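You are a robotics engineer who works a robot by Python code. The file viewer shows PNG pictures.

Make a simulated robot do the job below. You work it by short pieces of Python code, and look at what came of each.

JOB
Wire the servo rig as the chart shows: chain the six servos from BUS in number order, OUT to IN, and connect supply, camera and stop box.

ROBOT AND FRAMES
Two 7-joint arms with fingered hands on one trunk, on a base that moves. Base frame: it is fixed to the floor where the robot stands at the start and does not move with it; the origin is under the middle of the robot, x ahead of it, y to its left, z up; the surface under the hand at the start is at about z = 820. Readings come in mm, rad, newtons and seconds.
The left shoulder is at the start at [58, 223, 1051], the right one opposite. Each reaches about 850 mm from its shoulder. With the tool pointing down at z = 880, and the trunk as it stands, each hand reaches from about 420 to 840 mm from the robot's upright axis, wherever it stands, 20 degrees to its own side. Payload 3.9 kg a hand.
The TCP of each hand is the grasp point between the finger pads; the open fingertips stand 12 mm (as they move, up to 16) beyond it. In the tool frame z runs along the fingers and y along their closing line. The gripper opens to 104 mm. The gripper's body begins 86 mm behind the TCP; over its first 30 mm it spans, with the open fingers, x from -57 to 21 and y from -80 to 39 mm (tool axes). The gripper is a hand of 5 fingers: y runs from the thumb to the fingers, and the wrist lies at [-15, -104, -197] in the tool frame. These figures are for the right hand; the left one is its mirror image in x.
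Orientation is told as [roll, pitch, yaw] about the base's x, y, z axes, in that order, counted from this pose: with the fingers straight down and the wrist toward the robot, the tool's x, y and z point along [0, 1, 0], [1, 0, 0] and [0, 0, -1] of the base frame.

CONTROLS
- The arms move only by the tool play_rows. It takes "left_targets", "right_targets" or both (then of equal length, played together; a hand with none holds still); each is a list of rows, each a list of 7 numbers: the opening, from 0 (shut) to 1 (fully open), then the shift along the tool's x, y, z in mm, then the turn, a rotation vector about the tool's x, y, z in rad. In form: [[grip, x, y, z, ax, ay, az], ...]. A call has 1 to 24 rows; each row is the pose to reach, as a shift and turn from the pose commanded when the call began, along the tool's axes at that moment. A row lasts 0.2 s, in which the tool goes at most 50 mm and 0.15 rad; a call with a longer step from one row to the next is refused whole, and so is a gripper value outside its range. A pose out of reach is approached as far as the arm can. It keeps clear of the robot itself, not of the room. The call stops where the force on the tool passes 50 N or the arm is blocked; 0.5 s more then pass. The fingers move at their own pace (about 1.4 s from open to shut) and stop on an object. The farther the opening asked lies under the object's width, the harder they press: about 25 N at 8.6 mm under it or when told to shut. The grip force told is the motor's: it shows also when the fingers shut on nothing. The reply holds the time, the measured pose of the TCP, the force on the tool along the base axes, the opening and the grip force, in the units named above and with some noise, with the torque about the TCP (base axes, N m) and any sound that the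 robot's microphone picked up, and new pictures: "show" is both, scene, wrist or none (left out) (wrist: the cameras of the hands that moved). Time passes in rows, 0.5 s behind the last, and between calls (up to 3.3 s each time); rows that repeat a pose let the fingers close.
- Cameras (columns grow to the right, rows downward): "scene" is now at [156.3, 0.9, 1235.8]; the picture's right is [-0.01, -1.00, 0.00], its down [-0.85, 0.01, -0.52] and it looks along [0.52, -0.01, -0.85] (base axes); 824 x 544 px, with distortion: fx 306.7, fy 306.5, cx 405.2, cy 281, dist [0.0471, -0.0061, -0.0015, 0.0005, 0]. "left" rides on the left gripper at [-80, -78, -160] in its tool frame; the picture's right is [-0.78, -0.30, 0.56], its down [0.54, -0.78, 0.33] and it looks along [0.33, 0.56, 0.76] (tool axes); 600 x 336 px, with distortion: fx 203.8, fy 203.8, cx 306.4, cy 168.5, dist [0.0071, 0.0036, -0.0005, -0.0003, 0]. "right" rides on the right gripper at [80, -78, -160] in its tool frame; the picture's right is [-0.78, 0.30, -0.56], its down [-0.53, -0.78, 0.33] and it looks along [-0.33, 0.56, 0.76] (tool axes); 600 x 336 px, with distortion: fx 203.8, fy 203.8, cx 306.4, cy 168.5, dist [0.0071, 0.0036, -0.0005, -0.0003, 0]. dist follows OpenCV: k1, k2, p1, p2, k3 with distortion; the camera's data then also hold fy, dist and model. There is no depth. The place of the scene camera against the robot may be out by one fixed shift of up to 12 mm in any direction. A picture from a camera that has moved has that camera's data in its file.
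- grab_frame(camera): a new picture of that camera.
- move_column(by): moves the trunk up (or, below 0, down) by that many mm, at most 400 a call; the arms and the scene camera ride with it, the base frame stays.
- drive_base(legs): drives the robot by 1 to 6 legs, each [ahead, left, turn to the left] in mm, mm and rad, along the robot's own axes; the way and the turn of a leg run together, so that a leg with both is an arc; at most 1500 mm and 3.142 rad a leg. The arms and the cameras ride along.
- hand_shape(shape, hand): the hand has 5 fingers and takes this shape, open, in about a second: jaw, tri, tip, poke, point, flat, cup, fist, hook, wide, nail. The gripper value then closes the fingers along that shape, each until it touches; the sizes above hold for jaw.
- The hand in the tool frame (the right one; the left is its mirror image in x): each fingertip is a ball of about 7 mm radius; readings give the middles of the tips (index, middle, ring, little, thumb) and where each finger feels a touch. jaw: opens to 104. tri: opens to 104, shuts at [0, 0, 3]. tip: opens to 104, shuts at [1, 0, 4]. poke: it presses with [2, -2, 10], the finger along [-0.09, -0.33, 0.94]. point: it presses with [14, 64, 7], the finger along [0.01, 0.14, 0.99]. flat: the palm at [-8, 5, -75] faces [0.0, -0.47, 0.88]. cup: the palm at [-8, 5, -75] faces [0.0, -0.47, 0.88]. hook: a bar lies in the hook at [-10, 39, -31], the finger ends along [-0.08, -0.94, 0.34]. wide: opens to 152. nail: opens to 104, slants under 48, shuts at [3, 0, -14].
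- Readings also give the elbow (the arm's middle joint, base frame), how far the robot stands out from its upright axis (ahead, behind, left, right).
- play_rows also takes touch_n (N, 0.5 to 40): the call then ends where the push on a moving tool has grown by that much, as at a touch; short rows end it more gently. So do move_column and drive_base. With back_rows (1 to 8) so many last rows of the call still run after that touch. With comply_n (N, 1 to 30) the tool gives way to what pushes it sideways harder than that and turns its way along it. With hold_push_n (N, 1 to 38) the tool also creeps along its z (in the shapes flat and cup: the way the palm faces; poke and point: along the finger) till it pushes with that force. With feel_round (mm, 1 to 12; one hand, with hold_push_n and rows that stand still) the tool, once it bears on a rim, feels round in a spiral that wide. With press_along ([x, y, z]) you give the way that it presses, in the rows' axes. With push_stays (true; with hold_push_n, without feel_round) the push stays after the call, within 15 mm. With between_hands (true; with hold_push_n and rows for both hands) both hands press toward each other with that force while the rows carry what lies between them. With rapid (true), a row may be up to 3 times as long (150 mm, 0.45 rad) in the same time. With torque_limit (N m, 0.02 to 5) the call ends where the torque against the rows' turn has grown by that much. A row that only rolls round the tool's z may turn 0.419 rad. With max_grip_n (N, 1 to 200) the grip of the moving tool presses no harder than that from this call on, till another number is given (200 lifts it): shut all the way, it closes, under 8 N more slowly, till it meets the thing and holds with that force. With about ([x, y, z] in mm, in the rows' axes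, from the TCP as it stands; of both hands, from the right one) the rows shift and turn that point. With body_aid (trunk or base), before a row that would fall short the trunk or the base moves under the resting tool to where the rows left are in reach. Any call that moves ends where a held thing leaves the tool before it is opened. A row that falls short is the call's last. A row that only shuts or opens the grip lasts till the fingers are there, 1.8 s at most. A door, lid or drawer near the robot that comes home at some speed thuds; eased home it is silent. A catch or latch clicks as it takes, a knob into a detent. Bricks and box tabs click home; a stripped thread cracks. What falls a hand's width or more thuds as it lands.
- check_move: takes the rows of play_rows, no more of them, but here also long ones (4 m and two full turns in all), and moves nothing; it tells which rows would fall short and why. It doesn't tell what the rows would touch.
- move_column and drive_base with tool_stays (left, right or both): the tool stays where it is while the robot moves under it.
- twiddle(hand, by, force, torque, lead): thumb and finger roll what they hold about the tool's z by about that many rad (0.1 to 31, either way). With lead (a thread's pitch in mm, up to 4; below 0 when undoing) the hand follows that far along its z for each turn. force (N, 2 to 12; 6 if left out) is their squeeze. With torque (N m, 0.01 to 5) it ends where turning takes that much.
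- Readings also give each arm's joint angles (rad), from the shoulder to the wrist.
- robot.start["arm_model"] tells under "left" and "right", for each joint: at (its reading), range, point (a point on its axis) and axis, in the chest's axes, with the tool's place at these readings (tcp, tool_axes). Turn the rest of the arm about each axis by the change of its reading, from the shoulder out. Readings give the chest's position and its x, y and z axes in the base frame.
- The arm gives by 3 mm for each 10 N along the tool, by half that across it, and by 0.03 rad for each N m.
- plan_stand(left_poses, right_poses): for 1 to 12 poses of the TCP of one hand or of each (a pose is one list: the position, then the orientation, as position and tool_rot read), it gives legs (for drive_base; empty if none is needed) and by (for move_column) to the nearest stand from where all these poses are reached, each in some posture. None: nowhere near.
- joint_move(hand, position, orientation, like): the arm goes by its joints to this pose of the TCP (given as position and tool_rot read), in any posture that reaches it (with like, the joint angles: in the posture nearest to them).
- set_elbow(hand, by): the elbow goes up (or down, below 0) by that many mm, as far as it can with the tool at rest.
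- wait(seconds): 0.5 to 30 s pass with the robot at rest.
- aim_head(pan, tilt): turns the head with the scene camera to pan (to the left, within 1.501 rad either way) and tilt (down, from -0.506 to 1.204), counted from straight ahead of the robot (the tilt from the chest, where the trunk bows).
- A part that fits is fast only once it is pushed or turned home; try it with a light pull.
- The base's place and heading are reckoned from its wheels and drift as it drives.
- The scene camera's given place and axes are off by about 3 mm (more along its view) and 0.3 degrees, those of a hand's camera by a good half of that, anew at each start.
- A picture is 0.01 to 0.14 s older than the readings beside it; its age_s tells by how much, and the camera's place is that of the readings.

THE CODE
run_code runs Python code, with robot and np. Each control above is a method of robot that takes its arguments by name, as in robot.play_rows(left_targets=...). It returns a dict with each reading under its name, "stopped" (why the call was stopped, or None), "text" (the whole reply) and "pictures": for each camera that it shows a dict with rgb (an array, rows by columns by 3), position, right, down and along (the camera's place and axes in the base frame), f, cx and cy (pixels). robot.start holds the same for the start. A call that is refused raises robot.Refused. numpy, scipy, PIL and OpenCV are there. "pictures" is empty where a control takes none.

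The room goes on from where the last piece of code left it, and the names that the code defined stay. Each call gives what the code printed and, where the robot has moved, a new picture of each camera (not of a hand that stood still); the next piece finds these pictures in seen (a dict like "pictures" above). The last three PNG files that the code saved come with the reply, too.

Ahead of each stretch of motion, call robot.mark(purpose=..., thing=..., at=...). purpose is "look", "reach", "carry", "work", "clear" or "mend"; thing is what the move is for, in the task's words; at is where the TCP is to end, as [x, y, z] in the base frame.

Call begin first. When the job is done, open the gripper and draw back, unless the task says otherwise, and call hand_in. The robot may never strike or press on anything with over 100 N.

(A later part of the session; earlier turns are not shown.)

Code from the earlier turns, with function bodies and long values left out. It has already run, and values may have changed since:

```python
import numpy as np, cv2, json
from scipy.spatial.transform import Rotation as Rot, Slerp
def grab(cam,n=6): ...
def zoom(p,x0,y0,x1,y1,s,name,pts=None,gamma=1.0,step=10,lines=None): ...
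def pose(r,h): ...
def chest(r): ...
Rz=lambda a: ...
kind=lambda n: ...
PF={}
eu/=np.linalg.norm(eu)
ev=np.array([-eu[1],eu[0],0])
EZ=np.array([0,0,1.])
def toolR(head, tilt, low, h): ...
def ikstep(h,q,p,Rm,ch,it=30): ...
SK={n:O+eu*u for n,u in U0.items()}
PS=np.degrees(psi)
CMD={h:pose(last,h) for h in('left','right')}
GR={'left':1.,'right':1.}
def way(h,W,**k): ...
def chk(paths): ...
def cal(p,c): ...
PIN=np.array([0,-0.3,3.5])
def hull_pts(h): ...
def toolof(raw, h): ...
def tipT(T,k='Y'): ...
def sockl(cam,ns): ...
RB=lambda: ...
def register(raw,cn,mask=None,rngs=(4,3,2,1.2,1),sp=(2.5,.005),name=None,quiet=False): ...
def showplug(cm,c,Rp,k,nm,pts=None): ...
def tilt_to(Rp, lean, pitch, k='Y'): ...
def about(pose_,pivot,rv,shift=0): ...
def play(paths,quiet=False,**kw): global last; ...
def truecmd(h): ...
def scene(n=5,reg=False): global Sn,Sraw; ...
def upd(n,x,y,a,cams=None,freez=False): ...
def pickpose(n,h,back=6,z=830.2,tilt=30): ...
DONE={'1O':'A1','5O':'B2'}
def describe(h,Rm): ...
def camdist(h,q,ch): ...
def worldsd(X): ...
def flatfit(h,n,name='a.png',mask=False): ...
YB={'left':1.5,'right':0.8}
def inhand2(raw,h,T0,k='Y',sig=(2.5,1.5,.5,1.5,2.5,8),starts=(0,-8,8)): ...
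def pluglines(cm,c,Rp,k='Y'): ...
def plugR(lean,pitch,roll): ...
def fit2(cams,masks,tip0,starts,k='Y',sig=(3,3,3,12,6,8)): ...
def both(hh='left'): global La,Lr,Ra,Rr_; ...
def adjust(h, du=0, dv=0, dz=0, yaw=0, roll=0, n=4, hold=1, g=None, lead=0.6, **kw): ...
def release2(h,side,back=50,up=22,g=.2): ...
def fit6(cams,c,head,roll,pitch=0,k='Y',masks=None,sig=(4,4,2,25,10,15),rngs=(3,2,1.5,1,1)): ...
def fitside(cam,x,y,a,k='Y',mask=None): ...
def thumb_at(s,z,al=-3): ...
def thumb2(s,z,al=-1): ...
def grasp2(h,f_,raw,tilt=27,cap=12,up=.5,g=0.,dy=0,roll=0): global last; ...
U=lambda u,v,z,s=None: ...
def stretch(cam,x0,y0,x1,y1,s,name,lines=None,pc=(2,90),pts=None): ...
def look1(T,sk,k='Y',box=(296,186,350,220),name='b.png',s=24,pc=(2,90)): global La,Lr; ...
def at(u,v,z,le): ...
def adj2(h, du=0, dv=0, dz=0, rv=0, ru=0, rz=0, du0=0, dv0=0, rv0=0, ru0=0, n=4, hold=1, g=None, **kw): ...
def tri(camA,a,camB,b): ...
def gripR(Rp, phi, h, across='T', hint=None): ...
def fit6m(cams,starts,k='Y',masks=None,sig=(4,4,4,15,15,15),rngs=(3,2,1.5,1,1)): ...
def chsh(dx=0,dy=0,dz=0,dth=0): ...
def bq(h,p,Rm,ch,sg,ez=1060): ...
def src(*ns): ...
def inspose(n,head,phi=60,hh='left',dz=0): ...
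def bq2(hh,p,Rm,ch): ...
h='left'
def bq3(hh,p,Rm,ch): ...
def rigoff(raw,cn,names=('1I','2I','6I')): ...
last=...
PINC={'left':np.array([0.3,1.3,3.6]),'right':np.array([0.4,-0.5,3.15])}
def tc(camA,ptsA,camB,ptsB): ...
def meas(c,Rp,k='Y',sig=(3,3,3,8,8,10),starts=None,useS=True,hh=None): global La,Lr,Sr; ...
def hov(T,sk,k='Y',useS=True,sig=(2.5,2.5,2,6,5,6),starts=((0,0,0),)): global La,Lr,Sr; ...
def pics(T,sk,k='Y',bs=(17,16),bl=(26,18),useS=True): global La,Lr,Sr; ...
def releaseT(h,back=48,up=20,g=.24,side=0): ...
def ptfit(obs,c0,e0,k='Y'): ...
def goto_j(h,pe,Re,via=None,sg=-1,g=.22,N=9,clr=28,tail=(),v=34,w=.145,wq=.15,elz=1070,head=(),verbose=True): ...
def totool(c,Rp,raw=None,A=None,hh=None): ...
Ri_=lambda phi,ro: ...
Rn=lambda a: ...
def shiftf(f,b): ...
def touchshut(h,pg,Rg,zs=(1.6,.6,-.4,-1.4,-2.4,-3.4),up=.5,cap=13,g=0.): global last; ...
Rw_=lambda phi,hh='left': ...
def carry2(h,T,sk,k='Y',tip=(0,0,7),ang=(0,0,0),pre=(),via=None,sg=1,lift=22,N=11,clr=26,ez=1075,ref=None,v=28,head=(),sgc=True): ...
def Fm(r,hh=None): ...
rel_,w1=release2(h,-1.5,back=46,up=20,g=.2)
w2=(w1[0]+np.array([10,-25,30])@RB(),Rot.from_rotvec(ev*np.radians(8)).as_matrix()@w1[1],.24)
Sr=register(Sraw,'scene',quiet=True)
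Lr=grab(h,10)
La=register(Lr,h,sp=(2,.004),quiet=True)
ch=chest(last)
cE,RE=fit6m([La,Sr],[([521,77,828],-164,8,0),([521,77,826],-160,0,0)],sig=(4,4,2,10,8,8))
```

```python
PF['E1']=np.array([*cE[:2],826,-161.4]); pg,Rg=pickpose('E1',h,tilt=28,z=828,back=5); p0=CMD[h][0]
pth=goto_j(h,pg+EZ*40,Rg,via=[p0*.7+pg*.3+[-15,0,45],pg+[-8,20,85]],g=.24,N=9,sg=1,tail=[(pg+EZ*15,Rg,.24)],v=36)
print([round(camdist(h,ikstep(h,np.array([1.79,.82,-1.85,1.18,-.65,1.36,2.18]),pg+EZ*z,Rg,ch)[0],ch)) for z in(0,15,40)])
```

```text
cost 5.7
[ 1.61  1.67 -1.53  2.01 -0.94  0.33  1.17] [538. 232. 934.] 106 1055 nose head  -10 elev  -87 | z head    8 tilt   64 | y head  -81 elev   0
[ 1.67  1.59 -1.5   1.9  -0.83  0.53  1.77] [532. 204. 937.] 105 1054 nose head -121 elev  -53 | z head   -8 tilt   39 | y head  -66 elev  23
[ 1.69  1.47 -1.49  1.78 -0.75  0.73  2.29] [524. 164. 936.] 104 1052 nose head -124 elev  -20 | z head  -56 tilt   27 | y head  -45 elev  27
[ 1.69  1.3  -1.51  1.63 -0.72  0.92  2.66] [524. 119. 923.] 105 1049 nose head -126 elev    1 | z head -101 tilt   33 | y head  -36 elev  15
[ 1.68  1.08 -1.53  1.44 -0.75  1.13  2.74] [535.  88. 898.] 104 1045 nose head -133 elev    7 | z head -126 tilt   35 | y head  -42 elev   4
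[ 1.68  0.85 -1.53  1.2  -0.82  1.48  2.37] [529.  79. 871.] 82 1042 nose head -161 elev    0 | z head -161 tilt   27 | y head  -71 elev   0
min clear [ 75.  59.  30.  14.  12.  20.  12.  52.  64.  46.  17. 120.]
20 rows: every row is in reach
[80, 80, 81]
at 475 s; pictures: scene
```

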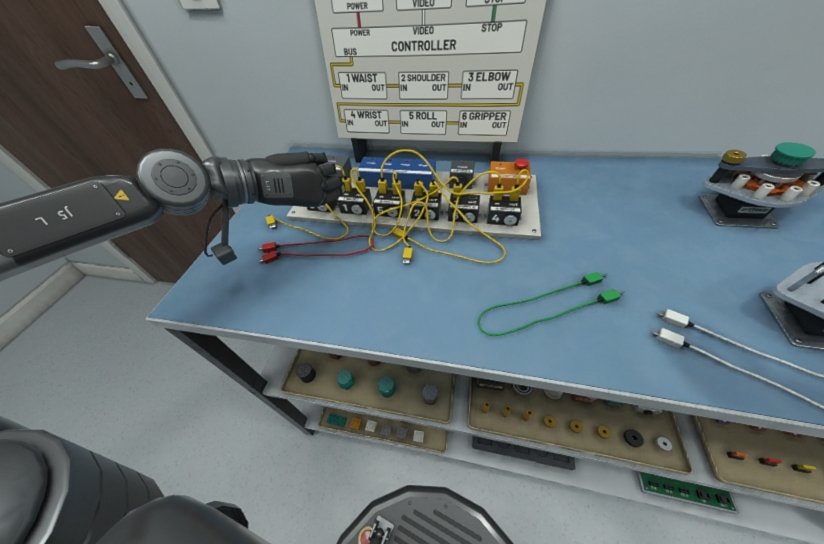

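```python
Hh,rr=hull_pts(h)
for tilt in(24,28):
    pg,Rg=pickpose('E1',h,tilt=tilt,z=828,back=5); X=pg+Hh@Rg.T; print(tilt,(worldsd(X)-rr).round()); print(np.c_[((X-SK['3I'])@RB().T),rr].round()[[3,4,5,6,10,2]].tolist())
def simq(h,pth,q=None):
    ch=chest(last); q=np.array(last[h+'_joint angles']) if q is None else q; out=[]
    for p,Rm,_ in pth:
        q,e=ikstep(h,q,p,Rm,ch); out.append(np.r_[q,camdist(h,q,ch),e])
    out=np.array(out); Hh,rr=hull_pts(h); print('camdist min',out[:,7].min().round(),'err',out[:,8].max().round(3),'q end',out[-1,:7],'clear',np.min([worldsd(p+Hh@Rm.T)-rr for p,Rm,_ in pth],0).round()); return out
pg,Rg=pickpose('E1',h,tilt=27,z=828,back=5); p0,R0_=CMD[h]
from scipy.spatial.transform import Slerp
sl=lambda A,B,t:Slerp([0,1],Rot.from_matrix([A,B]))(t).as_matrix()
pth=way(h,[(p0*.6+pg*.4+[-22,0,42],sl(R0_,Rg,.42)),(pg+[-10,8,70],sl(R0_,Rg,.88)),(pg+[-3,0,35],Rg),(pg+EZ*15,Rg)],v=36,w=.145,rnd=20); simq(h,pth); r_=chk({h:pth})
```

```text
24 [142.  54.  28.   4.   0.   8.   4.  38.  59.  35.  17. 119.]
[[247.0, -61.0, -31.0, 2.0], [248.0, -75.0, -34.0, 2.0], [249.0, -90.0, -27.0, 2.0], [245.0, -43.0, 10.0, 6.0], [219.0, -32.0, 44.0, 10.0], [159.0, -56.0, 87.0, 45.0]]
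28 [133.  45.  18.  -1.  -3.   5.  -3.  37.  53.  33.  10. 109.]
[[246.0, -60.0, -35.0, 2.0], [248.0, -75.0, -37.0, 2.0], [249.0, -89.0, -29.0, 2.0], [245.0, -40.0, 4.0, 6.0], [219.0, -26.0, 38.0, 10.0], [158.0, -48.0, 81.0, 45.0]]
camdist min 82.0 err 0.001 q end [ 1.59  0.85 -1.43  1.21 -0.9   1.47  2.36] clear [ 82.  62.  33.  15.  13.  21.  14.  52.  66.  47.  20. 122.]
13 rows: every row is in reach
left fingertips at the last pose, as now bent (base frame): [[532.0, 61.0, 842.0], [555.0, 92.0, 883.0], [571.0, 101.0, 883.0], [583.0, 106.0, 884.0], [521.0, 98.0, 843.0]]
at 475 s; pictures: scene
```

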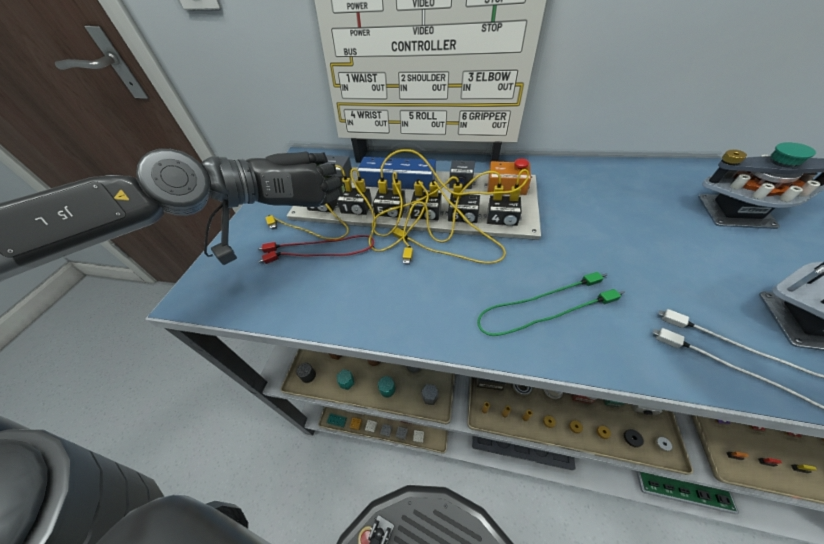

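```python
pg,Rg=pickpose('E1',h,tilt=24,z=828,back=5)
pth=way(h,[(p0*.6+pg*.4+[-22,0,42],sl(R0_,Rg,.42)),(pg+[-12,8,70],sl(R0_,Rg,.88)),(pg+[-5,0,35],Rg),(pg+EZ*13,Rg)],v=36,w=.145,rnd=20); simq(h,pth)
robot.mark(purpose='reach',thing='yellow lead from servo 4 IN to servo 3 OUT',at=list(map(float,pg)))
play({h:pth},max_grip_n=13)
f2,T,raw=flatfit(h,'E1','a.png',mask=True)
```

```text
camdist min 84.0 err 0.001 q end [ 1.58  0.88 -1.43  1.27 -0.93  1.42  2.36] clear [ 81.  67.  38.  17.  13.  21.  16.  51.  68.  48.  25. 128.]
t 477.5 stopped None
  left [529.1  77.7 844.1] dcmd [ 0.65 -0.99 -0.1 ] drot [ 0.16  0.06 -0.11] F [-0.2, -0.1, -0.4] T [0.03, -0.01, 0.02] w 23.3 gf 0.1 q [ 1.62  0.87 -1.48  1.26 -0.9   1.41  2.35] 
    tips [-1.0, 18.9, 4.6] [-0.2, -19.5, 3.2]
   left joints allow a turn about the tool's z of [0.873, -0.524]
E1 hand cam [ 521.3    75.73  826.   -163.66] 8.9 was [ 522.26   76.92  826.   -161.4 ] tag-reading [ 0.2   0.29 -0.42]
T [-0.4  -0.29 19.53] yaw -1.9
at 477 s; pictures: scene, left, a.png
```

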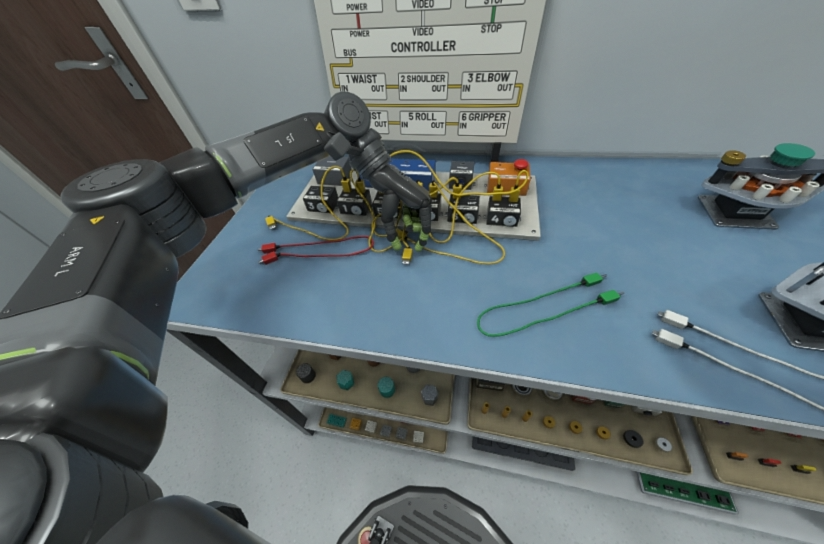

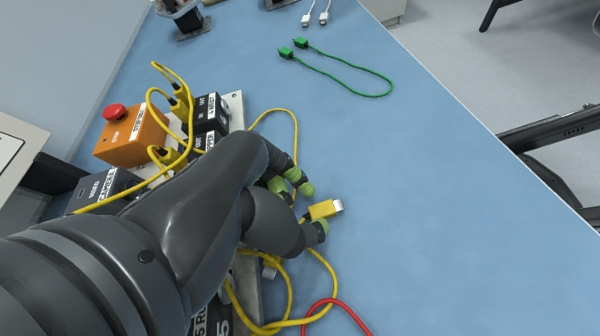

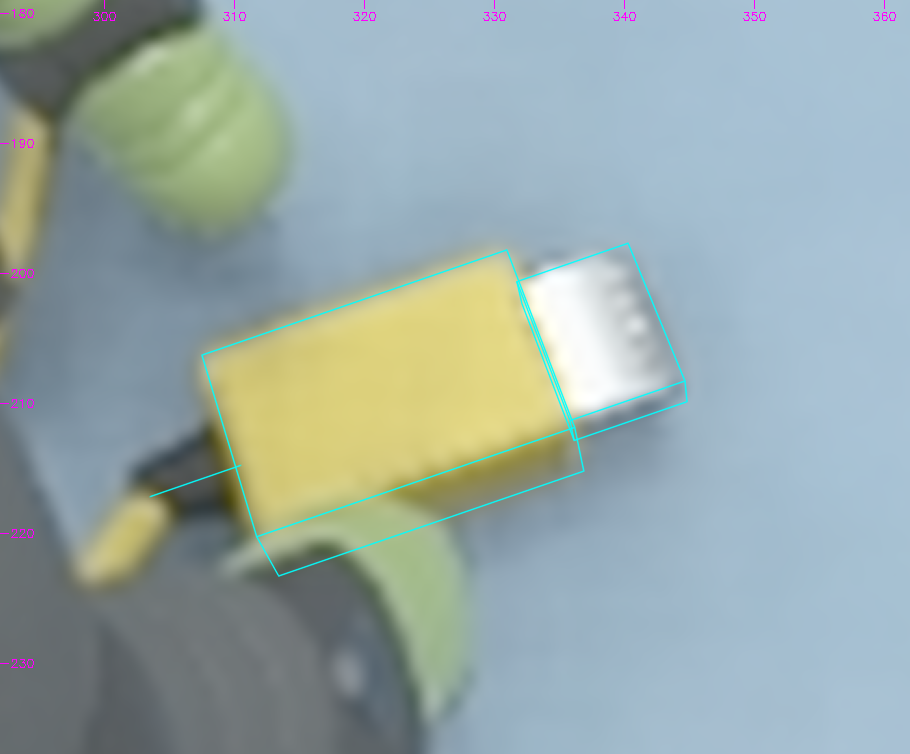

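```python
CMD[h]=(truecmd(h),CMD[h][1]); f2[3]=-163
grasp2(h,shiftf(f2,0.7),raw,tilt=24,cap=12,up=.3)
Lr=grab(h,8); La=cal(Lr,h)
T2=inhand2(Lr,h,(np.array([-3.3,1.3,7.5]),Rw_(66)),sig=(2.5,.5,1.5,3,4,3),starts=(0,)); print(T2[0],T2[1][:,0],T2[1][:,1])
pt,Rt=toolof(Lr,h); showplug(La,pt+Rt@T2[0],Rt@T2[1],'Y','a.png'); print('centre z',(pt+Rt@T2[0])[2],'rel pinch (axis,W,T)',(PINC[h]-T2[0])@T2[1])
```

```text
t 481.7 stopped None
  left [525.3  80.3 833.6] dcmd [-0.37  0.25  0.49] drot [-0.04  0.07  0.19] F [1.1, -0.3, 2.6] T [0.04, -0.03, 0.0] w 7.5 gf 5.4 q [ 1.59  0.87 -1.48  1.26 -0.9   1.41  2.31] 
    tips [-0.9, 11.1, 5.6] [-0.1, -14.9, 3.0]
   left_touch [[-1.3, 6.8, 4.1], None, None, None, [0.3, -11.1, 4.7]]
   left joints allow a turn about the tool's z of [0.873, -0.524]
   a touch in row 3; it went on from row 7 
pinch z by reading 830.4030142785632
in hand: shift [ 0.5  -0.77 -2.97] turn(roll,pitch,yaw) [ 1.16  5.82 -1.43] score 49.6 54
[-2.31  0.41 10.87] [-0.87 -0.02  0.5 ] [-0.03  1.   -0.01]
centre z 823.7840529081598 rel pinch (axis,W,T) [-5.9   0.86  4.99]
at 482 s; pictures: scene, left, a.png
```

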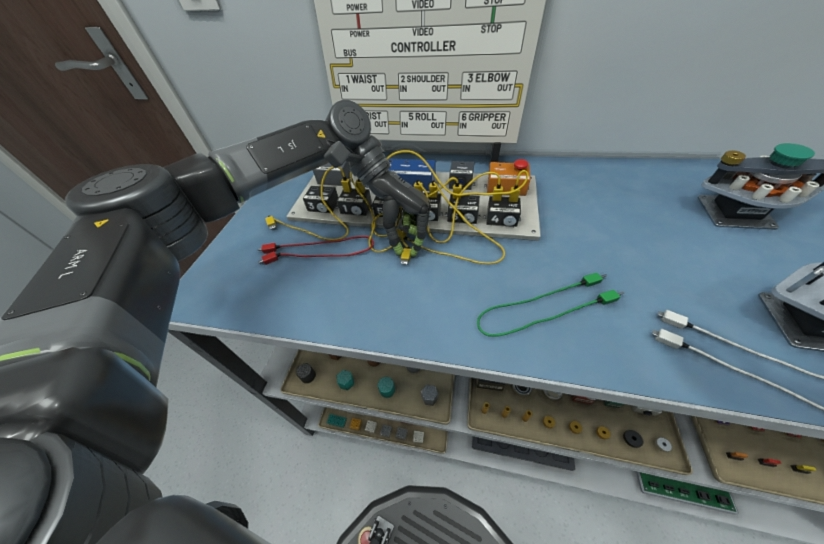

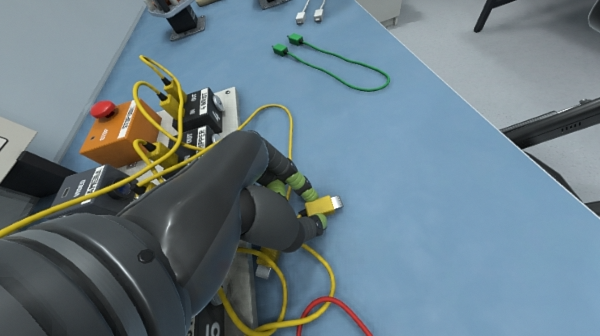

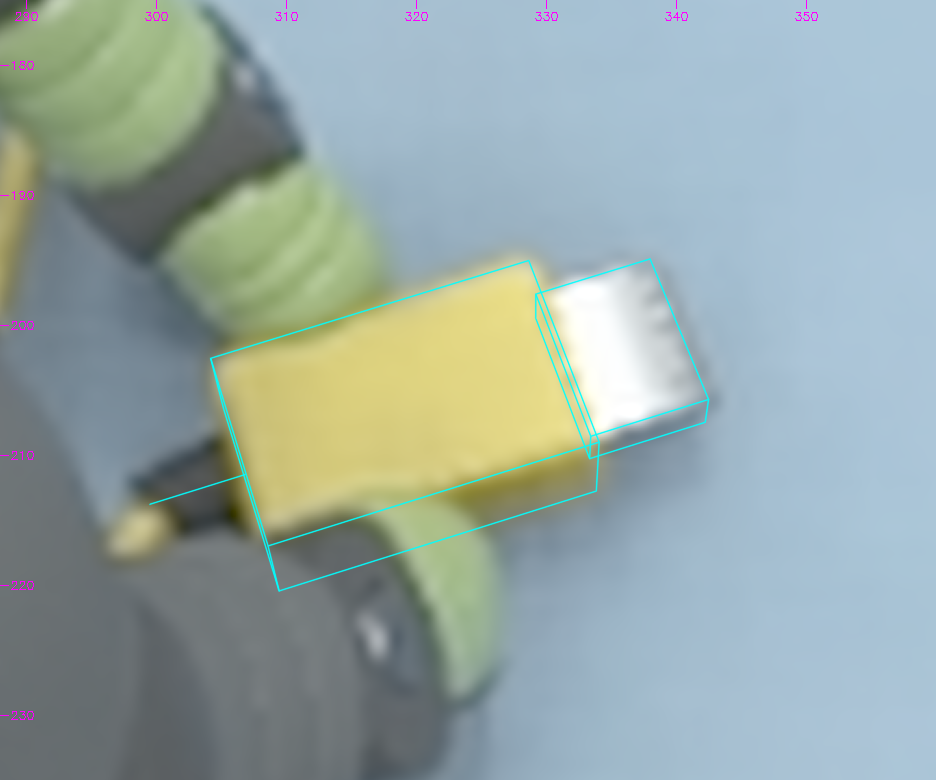

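```python
robot.mark(purpose='mend',thing='yellow lead from servo 4 IN to servo 3 OUT',at=list(map(float,CMD[h][0]-EZ*3)))
p,Rm=CMD[h]; ax=Rz(np.radians(-163))[:,0]; pv=p+Rm@PIN
p1,R1_=about((p,Rm),pv,np.cross(EZ,ax)*np.radians(1.5),Rm[:,1]*(-1.0))
print(describe(h,R1_))
play({h:[(p1,R1_,.2),(p1-EZ*1.5,R1_,.2),(p1-EZ*2.8,R1_,.2),(p1-EZ*2.8,R1_,.2),(p1-EZ*2.8,R1_,.2)]}); Fm(last)
f2,T,raw=flatfit(h,'E1','a.png',mask=True); print('pinch z',(pose(last,h)[0]+pose(last,h)[1]@PIN)[2])
```

```text
nose head -162 elev   -5 | z head -162 tilt   22 | y head  -72 elev   0
t 483.2 stopped None
  left [525.9  81.2 831.8] dcmd [0.61 0.22 1.45] drot [ 0.24 -0.02 -0.37] F [1.4, -0.3, 6.6] T [0.04, 0.02, 0.02] w 21.8 gf 0.1 q [ 1.59  0.89 -1.48  1.28 -0.92  1.39  2.31] 
    tips [-0.5, 17.4, 3.8] [-0.7, -17.4, 2.9]
   left_mean force [1.09, -1.19, 6.48]
   left_touch [[4.8, 17.5, 10.6], None, None, None, [5.0, -19.0, 9.7]]
   right_mean force [0.21, 0.15, -0.08]
   left joints allow a turn about the tool's z of [0.873, -0.524]
F uvz [1.4 0.8 6.5] heard None
E1 hand cam [ 520.45   77.44  826.   -163.24] 9.0 was [ 522.26   76.92  826.   -161.4 ] tag-reading [ 0.56 -1.02  0.65]
T [-3.59  0.87  8.46] yaw -0.2
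pinch z 828.5641505683212
at 483 s; pictures: scene, left, a.png
```

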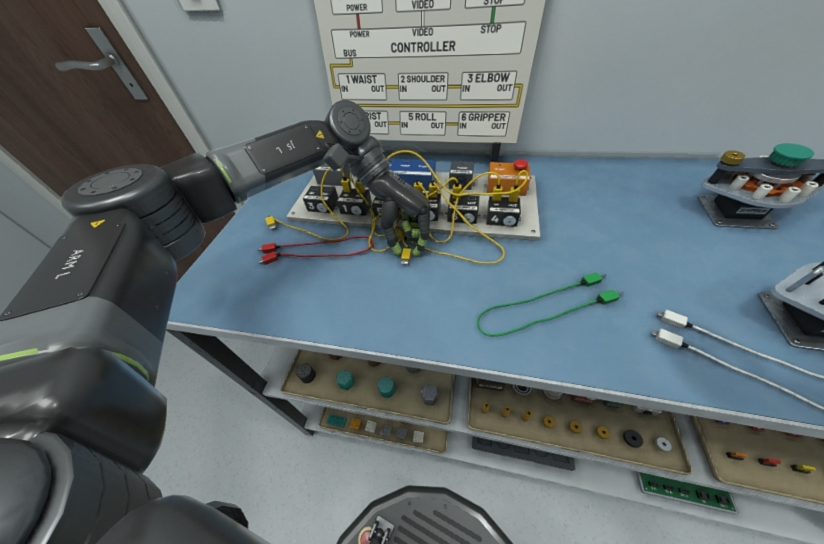

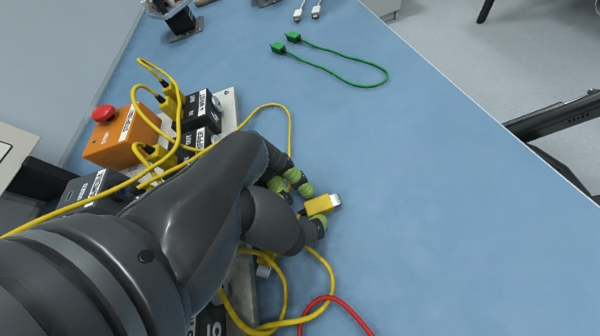

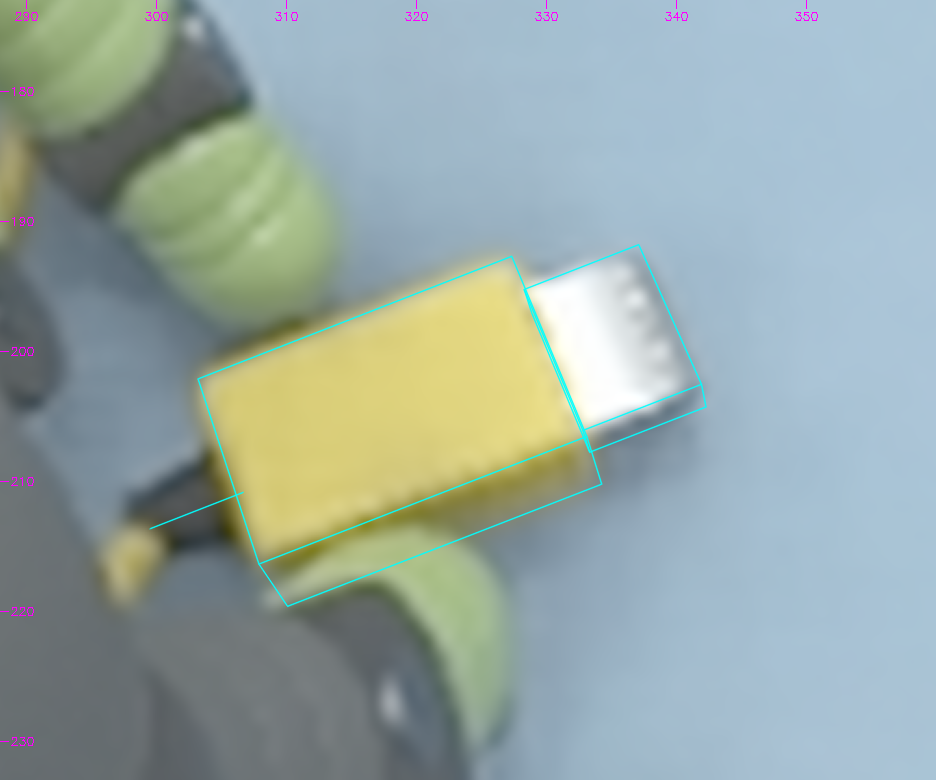

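```python
p,Rm=CMD[h]; p=p+EZ*0.9
play({h:[(p,Rm,.17),(p,Rm,0),(p,Rm,0)]},max_grip_n=12); Fm(last)
def inh(T0,k='Y',sig=(2.5,.5,1.5,3,4,3),name='a.png'):
    global Lr,La
    grab(h,1); Lr=grab(h,8); La=cal(Lr,h)
    T2=inhand2(Lr,h,T0,k=k,sig=sig,starts=(0,)); print(T2[0],T2[1][:,0],T2[1][:,1],'phi',np.degrees(np.arctan2(abs(T2[1][0,0]),T2[1][2,0])).round(1))
    pt,Rt=toolof(Lr,h); showplug(La,pt+Rt@T2[0],Rt@T2[1],k,name); print('centre z',(pt+Rt@T2[0])[2].round(1),'rel pinch (axis,W,T)',(PINC[h]-T2[0])@T2[1]); return T2
T2=inh((np.array([-3.3,1.3,7.5]),Rw_(67)))
```

```text
t 484.5 stopped None
  left [524.5  82.3 831.9] dcmd [-0.79  1.32  0.65] drot [ 0.3   0.18 -0.49] F [-0.1, 0.9, 4.4] T [0.07, 0.06, 0.0] w 16.8 gf 12.1 q [ 1.59  0.89 -1.48  1.28 -0.92  1.4   2.31] 
    tips [-0.9, 10.5, 2.8] [-0.9, -14.4, 1.5]
   left_mean force [-0.21, 1.43, 3.01]
   left_touch [[-1.4, 6.5, 3.2], None, None, None, [1.0, -10.9, 5.3]]
   right_mean force [0.09, -0.13, -0.04]
   left joints allow a turn about the tool's z of [0.873, -0.524]
F uvz [-1.4  0.1  3. ] heard None
in hand: shift [ 0.52 -0.07 -0.59] turn(roll,pitch,yaw) [-0.56  5.59  1.92] score 53.1 66
[-3.33  1.39  8.68] [-0.88  0.03  0.48] [ 0.03  1.   -0.01] phi 61.4
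centre z 824.6 rel pinch (axis,W,T) [-5.62  0.06  2.73]
at 485 s; pictures: scene, left, a.png
```

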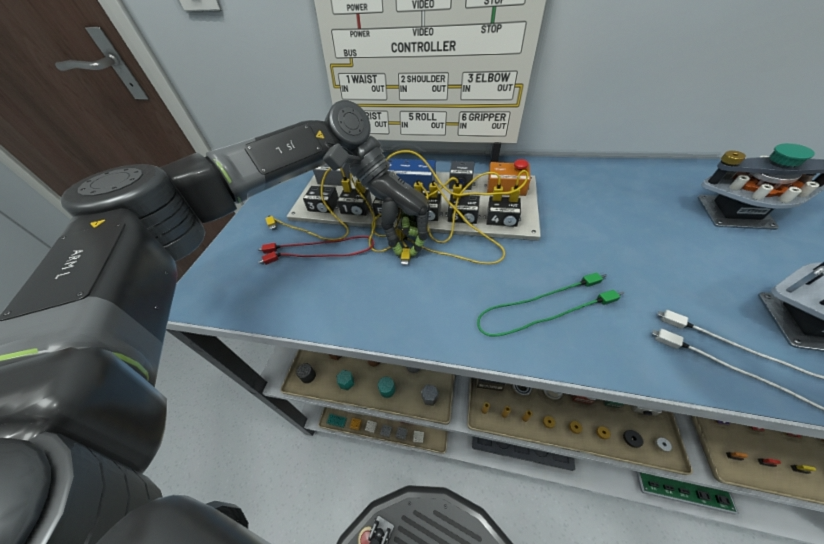

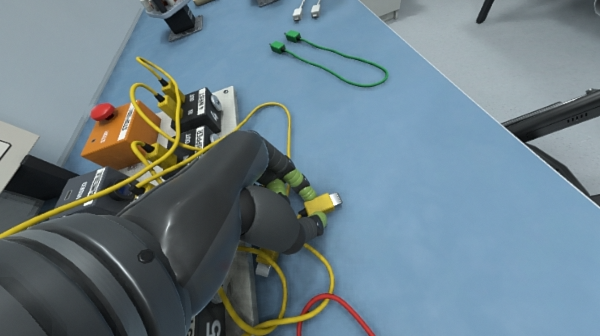

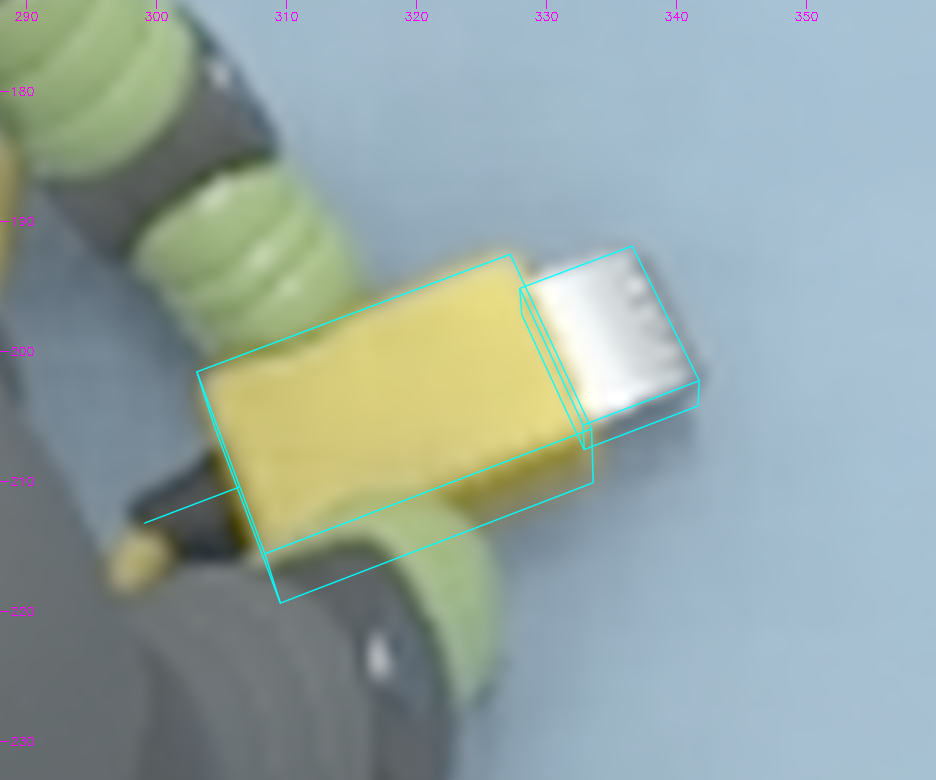

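```python
CMD[h]=(truecmd(h),CMD[h][1]); p,Rm=CMD[h]; Rend=toolR(PS,62,'index',h)
W=[(p+EZ*10,Rm),(p+[-4,6,42],sl(Rm,Rend,.18))]
robot.mark(purpose='carry',thing='yellow lead from servo 4 IN to servo 3 OUT',at=list(map(float,SK['3O']+EZ*35)))
play({h:way(h,W,v=18,w=.12,rnd=8)})
T2=inh((np.array([-3.3,1.0,8]),Rw_(63)))
```

```text
t 485.9 stopped None
  left [520.6  87.7 872.6] dcmd [-0.8   1.2   0.01] drot [0.21 0.06 0.08] F [0.5, -0.6, -0.5] T [-0.01, 0.01, -0.05] w 16.7 gf 5.1 q [ 1.68  1.03 -1.44  1.56 -1.06  1.25  2.37] 
    tips [-0.8, 11.8, 2.8] [-0.8, -13.5, 2.2]
   left_touch [[-0.7, 7.3, 3.4], None, None, None, [0.2, -8.2, 1.2]]
   left joints allow a turn about the tool's z of [5.585, -0.349]
in hand: shift [ 0.59 -0.52  1.03] turn(roll,pitch,yaw) [-1.52 -0.54 -1.41] score 56.0 60
[-4.31  0.36  7.31] [-0.9  -0.02  0.45] [-0.01  1.    0.03] phi 63.6
centre z 865.8 rel pinch (axis,W,T) [-5.8   0.76  1.29]
at 486 s; pictures: scene, left, a.png
```

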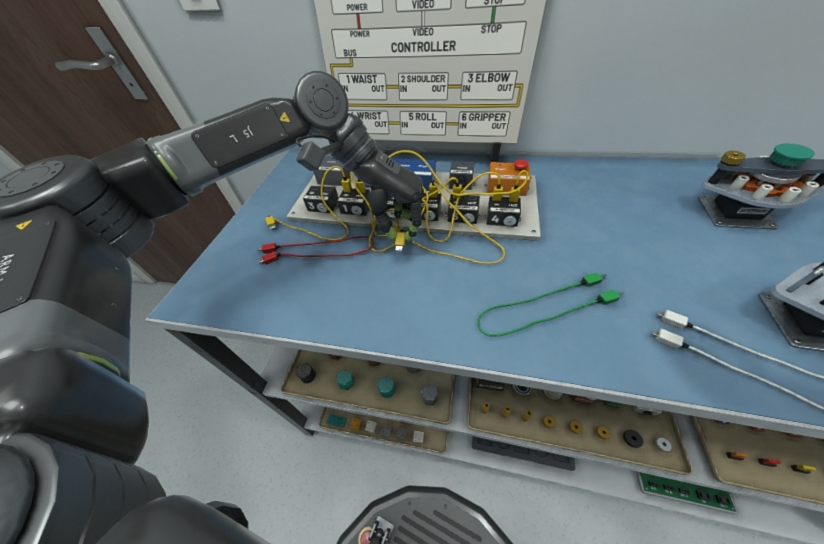

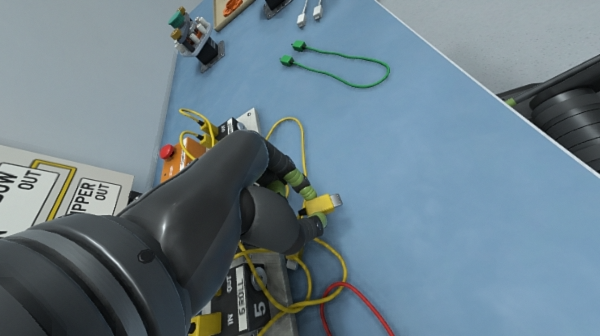

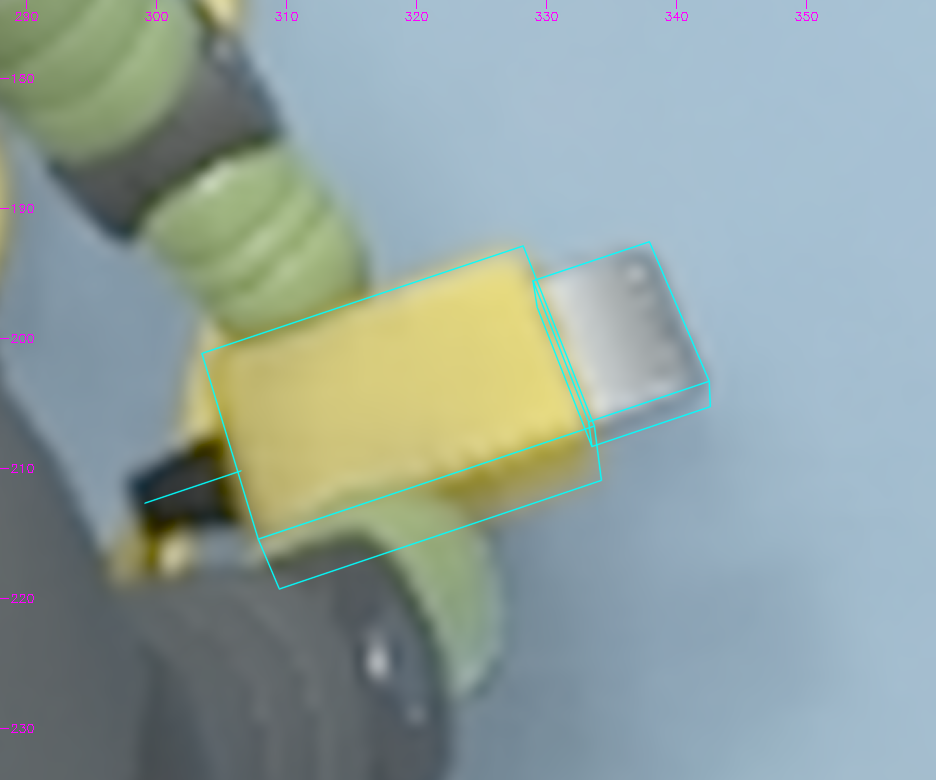

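```python
sk=SK['3O']; T=(np.array([-4.0,0.6,7.8]),Rw_(63.5)); YB['left']=1.3
def tippose(T,sk,tip,ang=(0,0,0),k='Y',ref=None,hh=None):
    hh=hh or h; Tt=(T[0]-[0,YB[hh],0],T[1]); ref=ref if ref is not None else toolR(PS,60,'index',hh)
    Rh=Rot.from_rotvec(np.radians(ev*ang[0]+eu*ang[1]+EZ*ang[2])).as_matrix()@tilt_to(ref@T[1],0,0)@T[1].T
    return sk+np.array(tip,float)@RB()-Rh@tipT(Tt,k),Rh
CMD[h]=(truecmd(h),CMD[h][1]); p,Rm=CMD[h]; pe,Re=tippose(T,sk,(40,-55,32),(-1,0,0))
W=[(p*.7+pe*.3+[-8,0,22],sl(Rm,Re,.35)),(p*.3+pe*.7+[-10,0,14],sl(Rm,Re,.8)),(pe,Re)]
pth=way(h,W,v=26,w=.14,rnd=16); simq(h,pth); r_=chk({h:pth})
b4=SK['4I']+EZ*32; print([round(np.linalg.norm(q+R_@(T[0]-T[1][:,0]*19.5)-b4)) for q,R_,_ in pth])
play({h:pth},max_grip_n=13)
scene(8); Sr=register(Sraw,'scene',quiet=True); zoom(Sr,250,140,520,290,6,'b.png',gamma=.85)
T2=inh(T)
```

```text
camdist min 91.0 err 0.001 q end [ 1.56  1.64 -1.49  1.98 -1.19  0.29  1.44] clear [ 68. 141. 108.  46.  50.  65.  72.  87. 114.  87.  95. 118.]
11 rows: every row is in reach
left fingertips at the last pose, as now bent (base frame): [[556.0, 234.0, 926.0], [503.0, 236.0, 961.0], [504.0, 239.0, 980.0], [505.0, 240.0, 993.0], [549.0, 259.0, 927.0]]
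[204, 213, 224, 235, 246, 257, 269, 282, 297, 310, 317]
t 489.1 stopped None
  left [550.7 245.  927.7] dcmd [-0.01 -0.18 -0.24] drot [ 0.12  0.1  -0.33] F [0.6, -0.3, -0.3] T [-0.01, -0.02, -0.04] w 16.6 gf 5.8 q [ 1.52  1.64 -1.45  1.98 -1.21  0.29  1.46] 
    tips [-0.8, 11.8, 2.8] [-0.9, -15.2, 2.4]
   left_touch [[-1.4, 7.8, 3.0], None, None, None, [-0.8, -9.1, 1.3]]
   left joints allow a turn about the tool's z of [3.316, -3.316]
in hand: shift [ 0.24 -0.78  2.11] turn(roll,pitch,yaw) [ 1.62 -5.36 -1.94] score 38.9 60
[-5.34 -0.36  5.6 ] [-0.93 -0.04  0.36] [-0.04  1.   -0.01] phi 68.8
centre z 921.2 rel pinch (axis,W,T) [-6.04  1.44 -0.21]
at 489 s; pictures: scene, left, b.png, a.png
```

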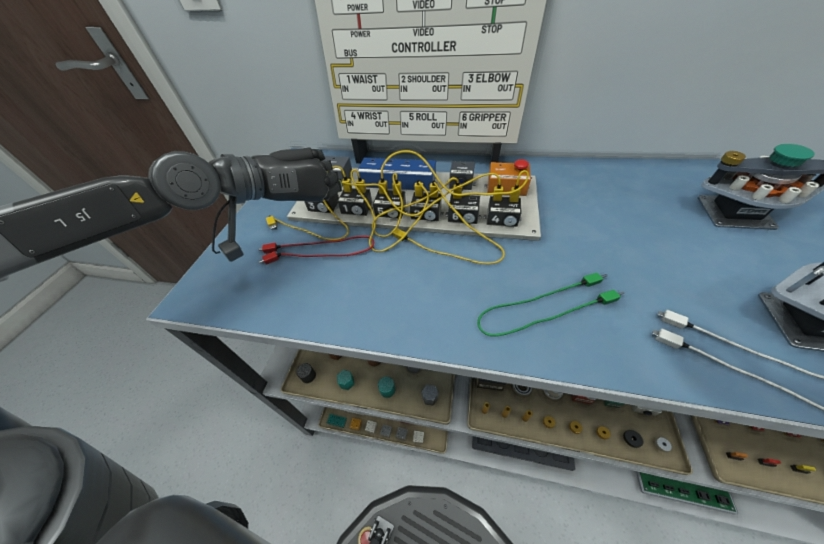

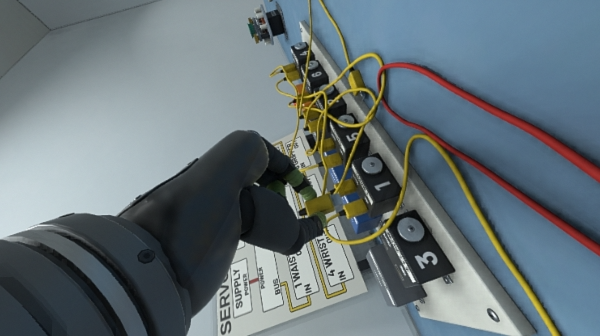

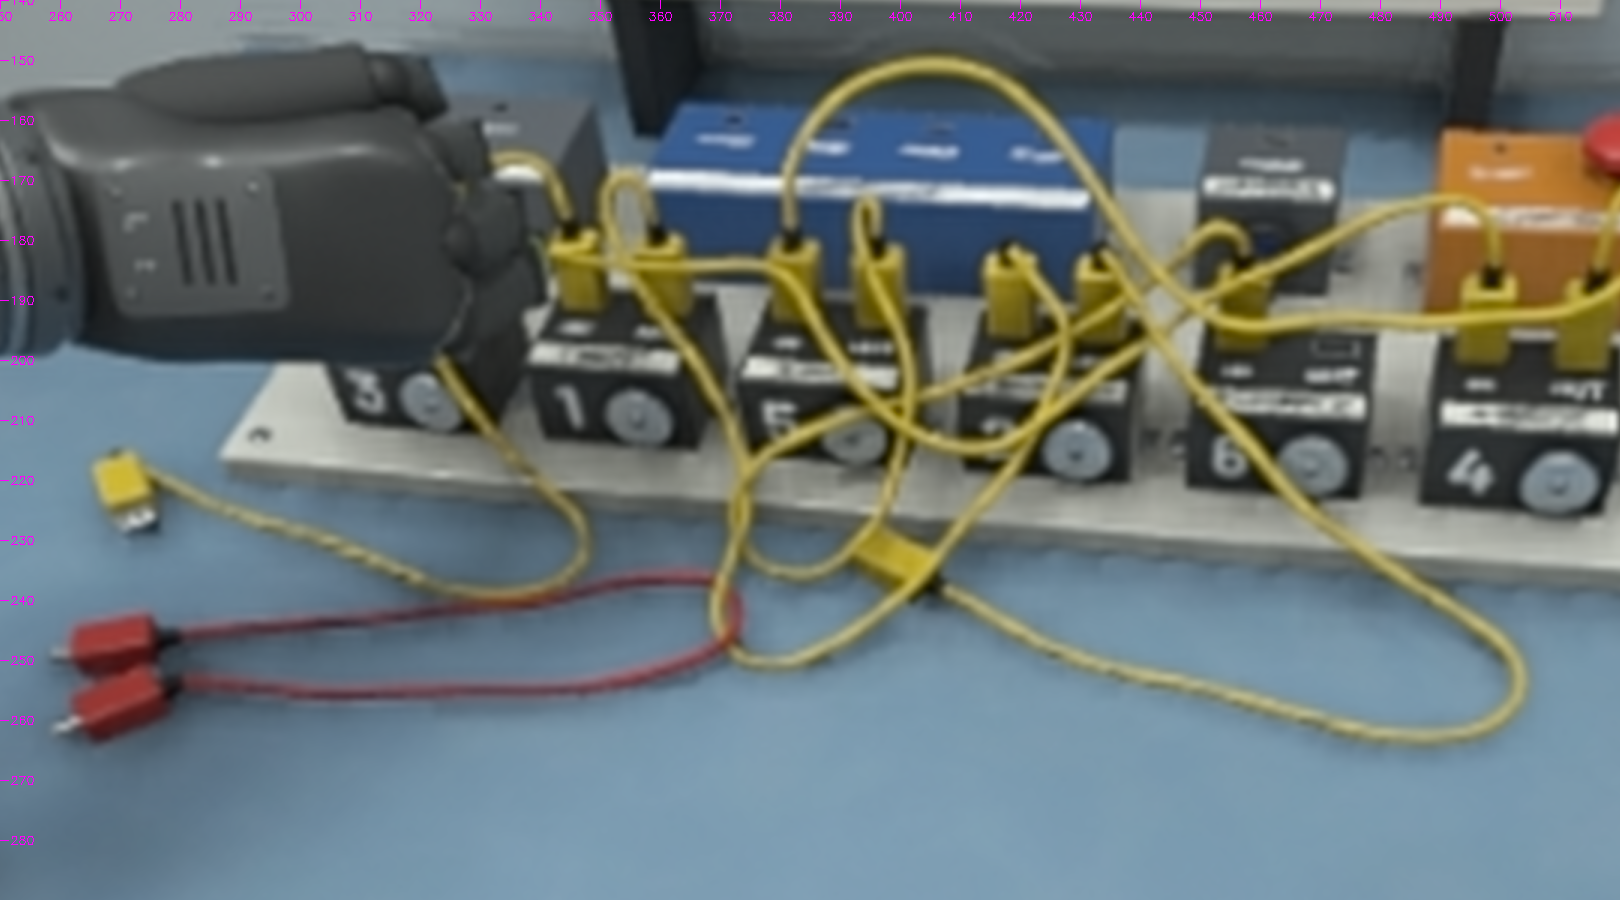

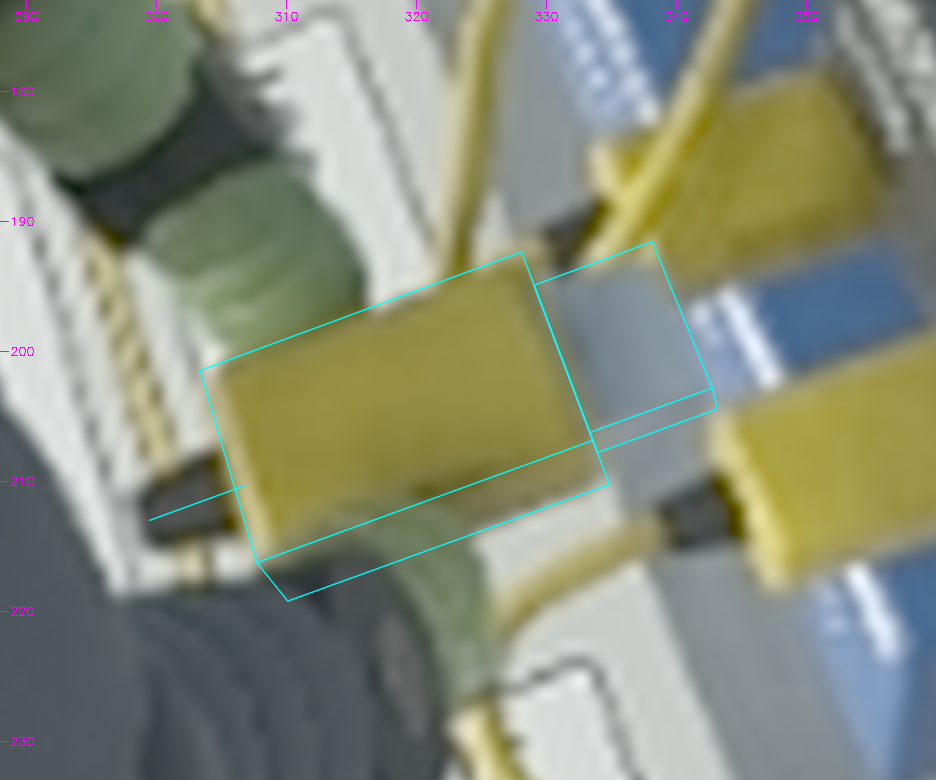

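```python
T=(np.array([-4.3,0.2,7.5]),Rw_(65))
CMD[h]=(truecmd(h),CMD[h][1])
W=[(*tippose(T,sk,(8,-42,36),(-1,0,0)),.05),(*tippose(T,sk,(-8,-20,30),(-1,0,0)),.05),(*tippose(T,sk,(-8,-4,18),(-1,0,0)),.05)]
GR[h]=.05; pth=way(h,W,v=14,w=.1,rnd=8)
play({h:pth},max_grip_n=13,touch_n=3.5); Fm(last)
scene(8); Sr=register(Sraw,'scene',quiet=True); zoom(Sr,280,140,520,260,6.5,'b.png',gamma=.85)
T2=inh(T); zoom(Lr,270,120,400,260,7,'c.png',gamma=.8)
```

```text
t 492.8 stopped None
  left [588.  304.1 914.1] dcmd [-0.93  0.37  0.14] drot [ 0.03 -0.26 -0.39] F [-0.2, 1.3, -0.4] T [-0.01, -0.03, 0.02] w 15.6 gf 5.6 q [ 1.56  1.56 -1.52  1.71 -0.63  0.36  0.82] 
    tips [-0.8, 11.8, 2.8] [-1.1, -14.4, 2.7]
   left_touch [[-1.1, 7.4, 3.1], None, None, None, [-0.7, -8.5, 3.2]]
   left joints allow a turn about the tool's z of [3.316, 0.0]
F uvz [-1.3  0.1 -0.4] heard None
in hand: shift [0.69 0.53 0.18] turn(roll,pitch,yaw) [-2.97 -6.9  -3.09] score 52.3 58
[-5.21  0.47  7.06] [-0.95 -0.05  0.31] [-0.03  1.    0.07] phi 72.0
centre z 907.7 rel pinch (axis,W,T) [-6.35  0.42  1.61]
at 493 s; pictures: scene, left, b.png, a.png, c.png
```

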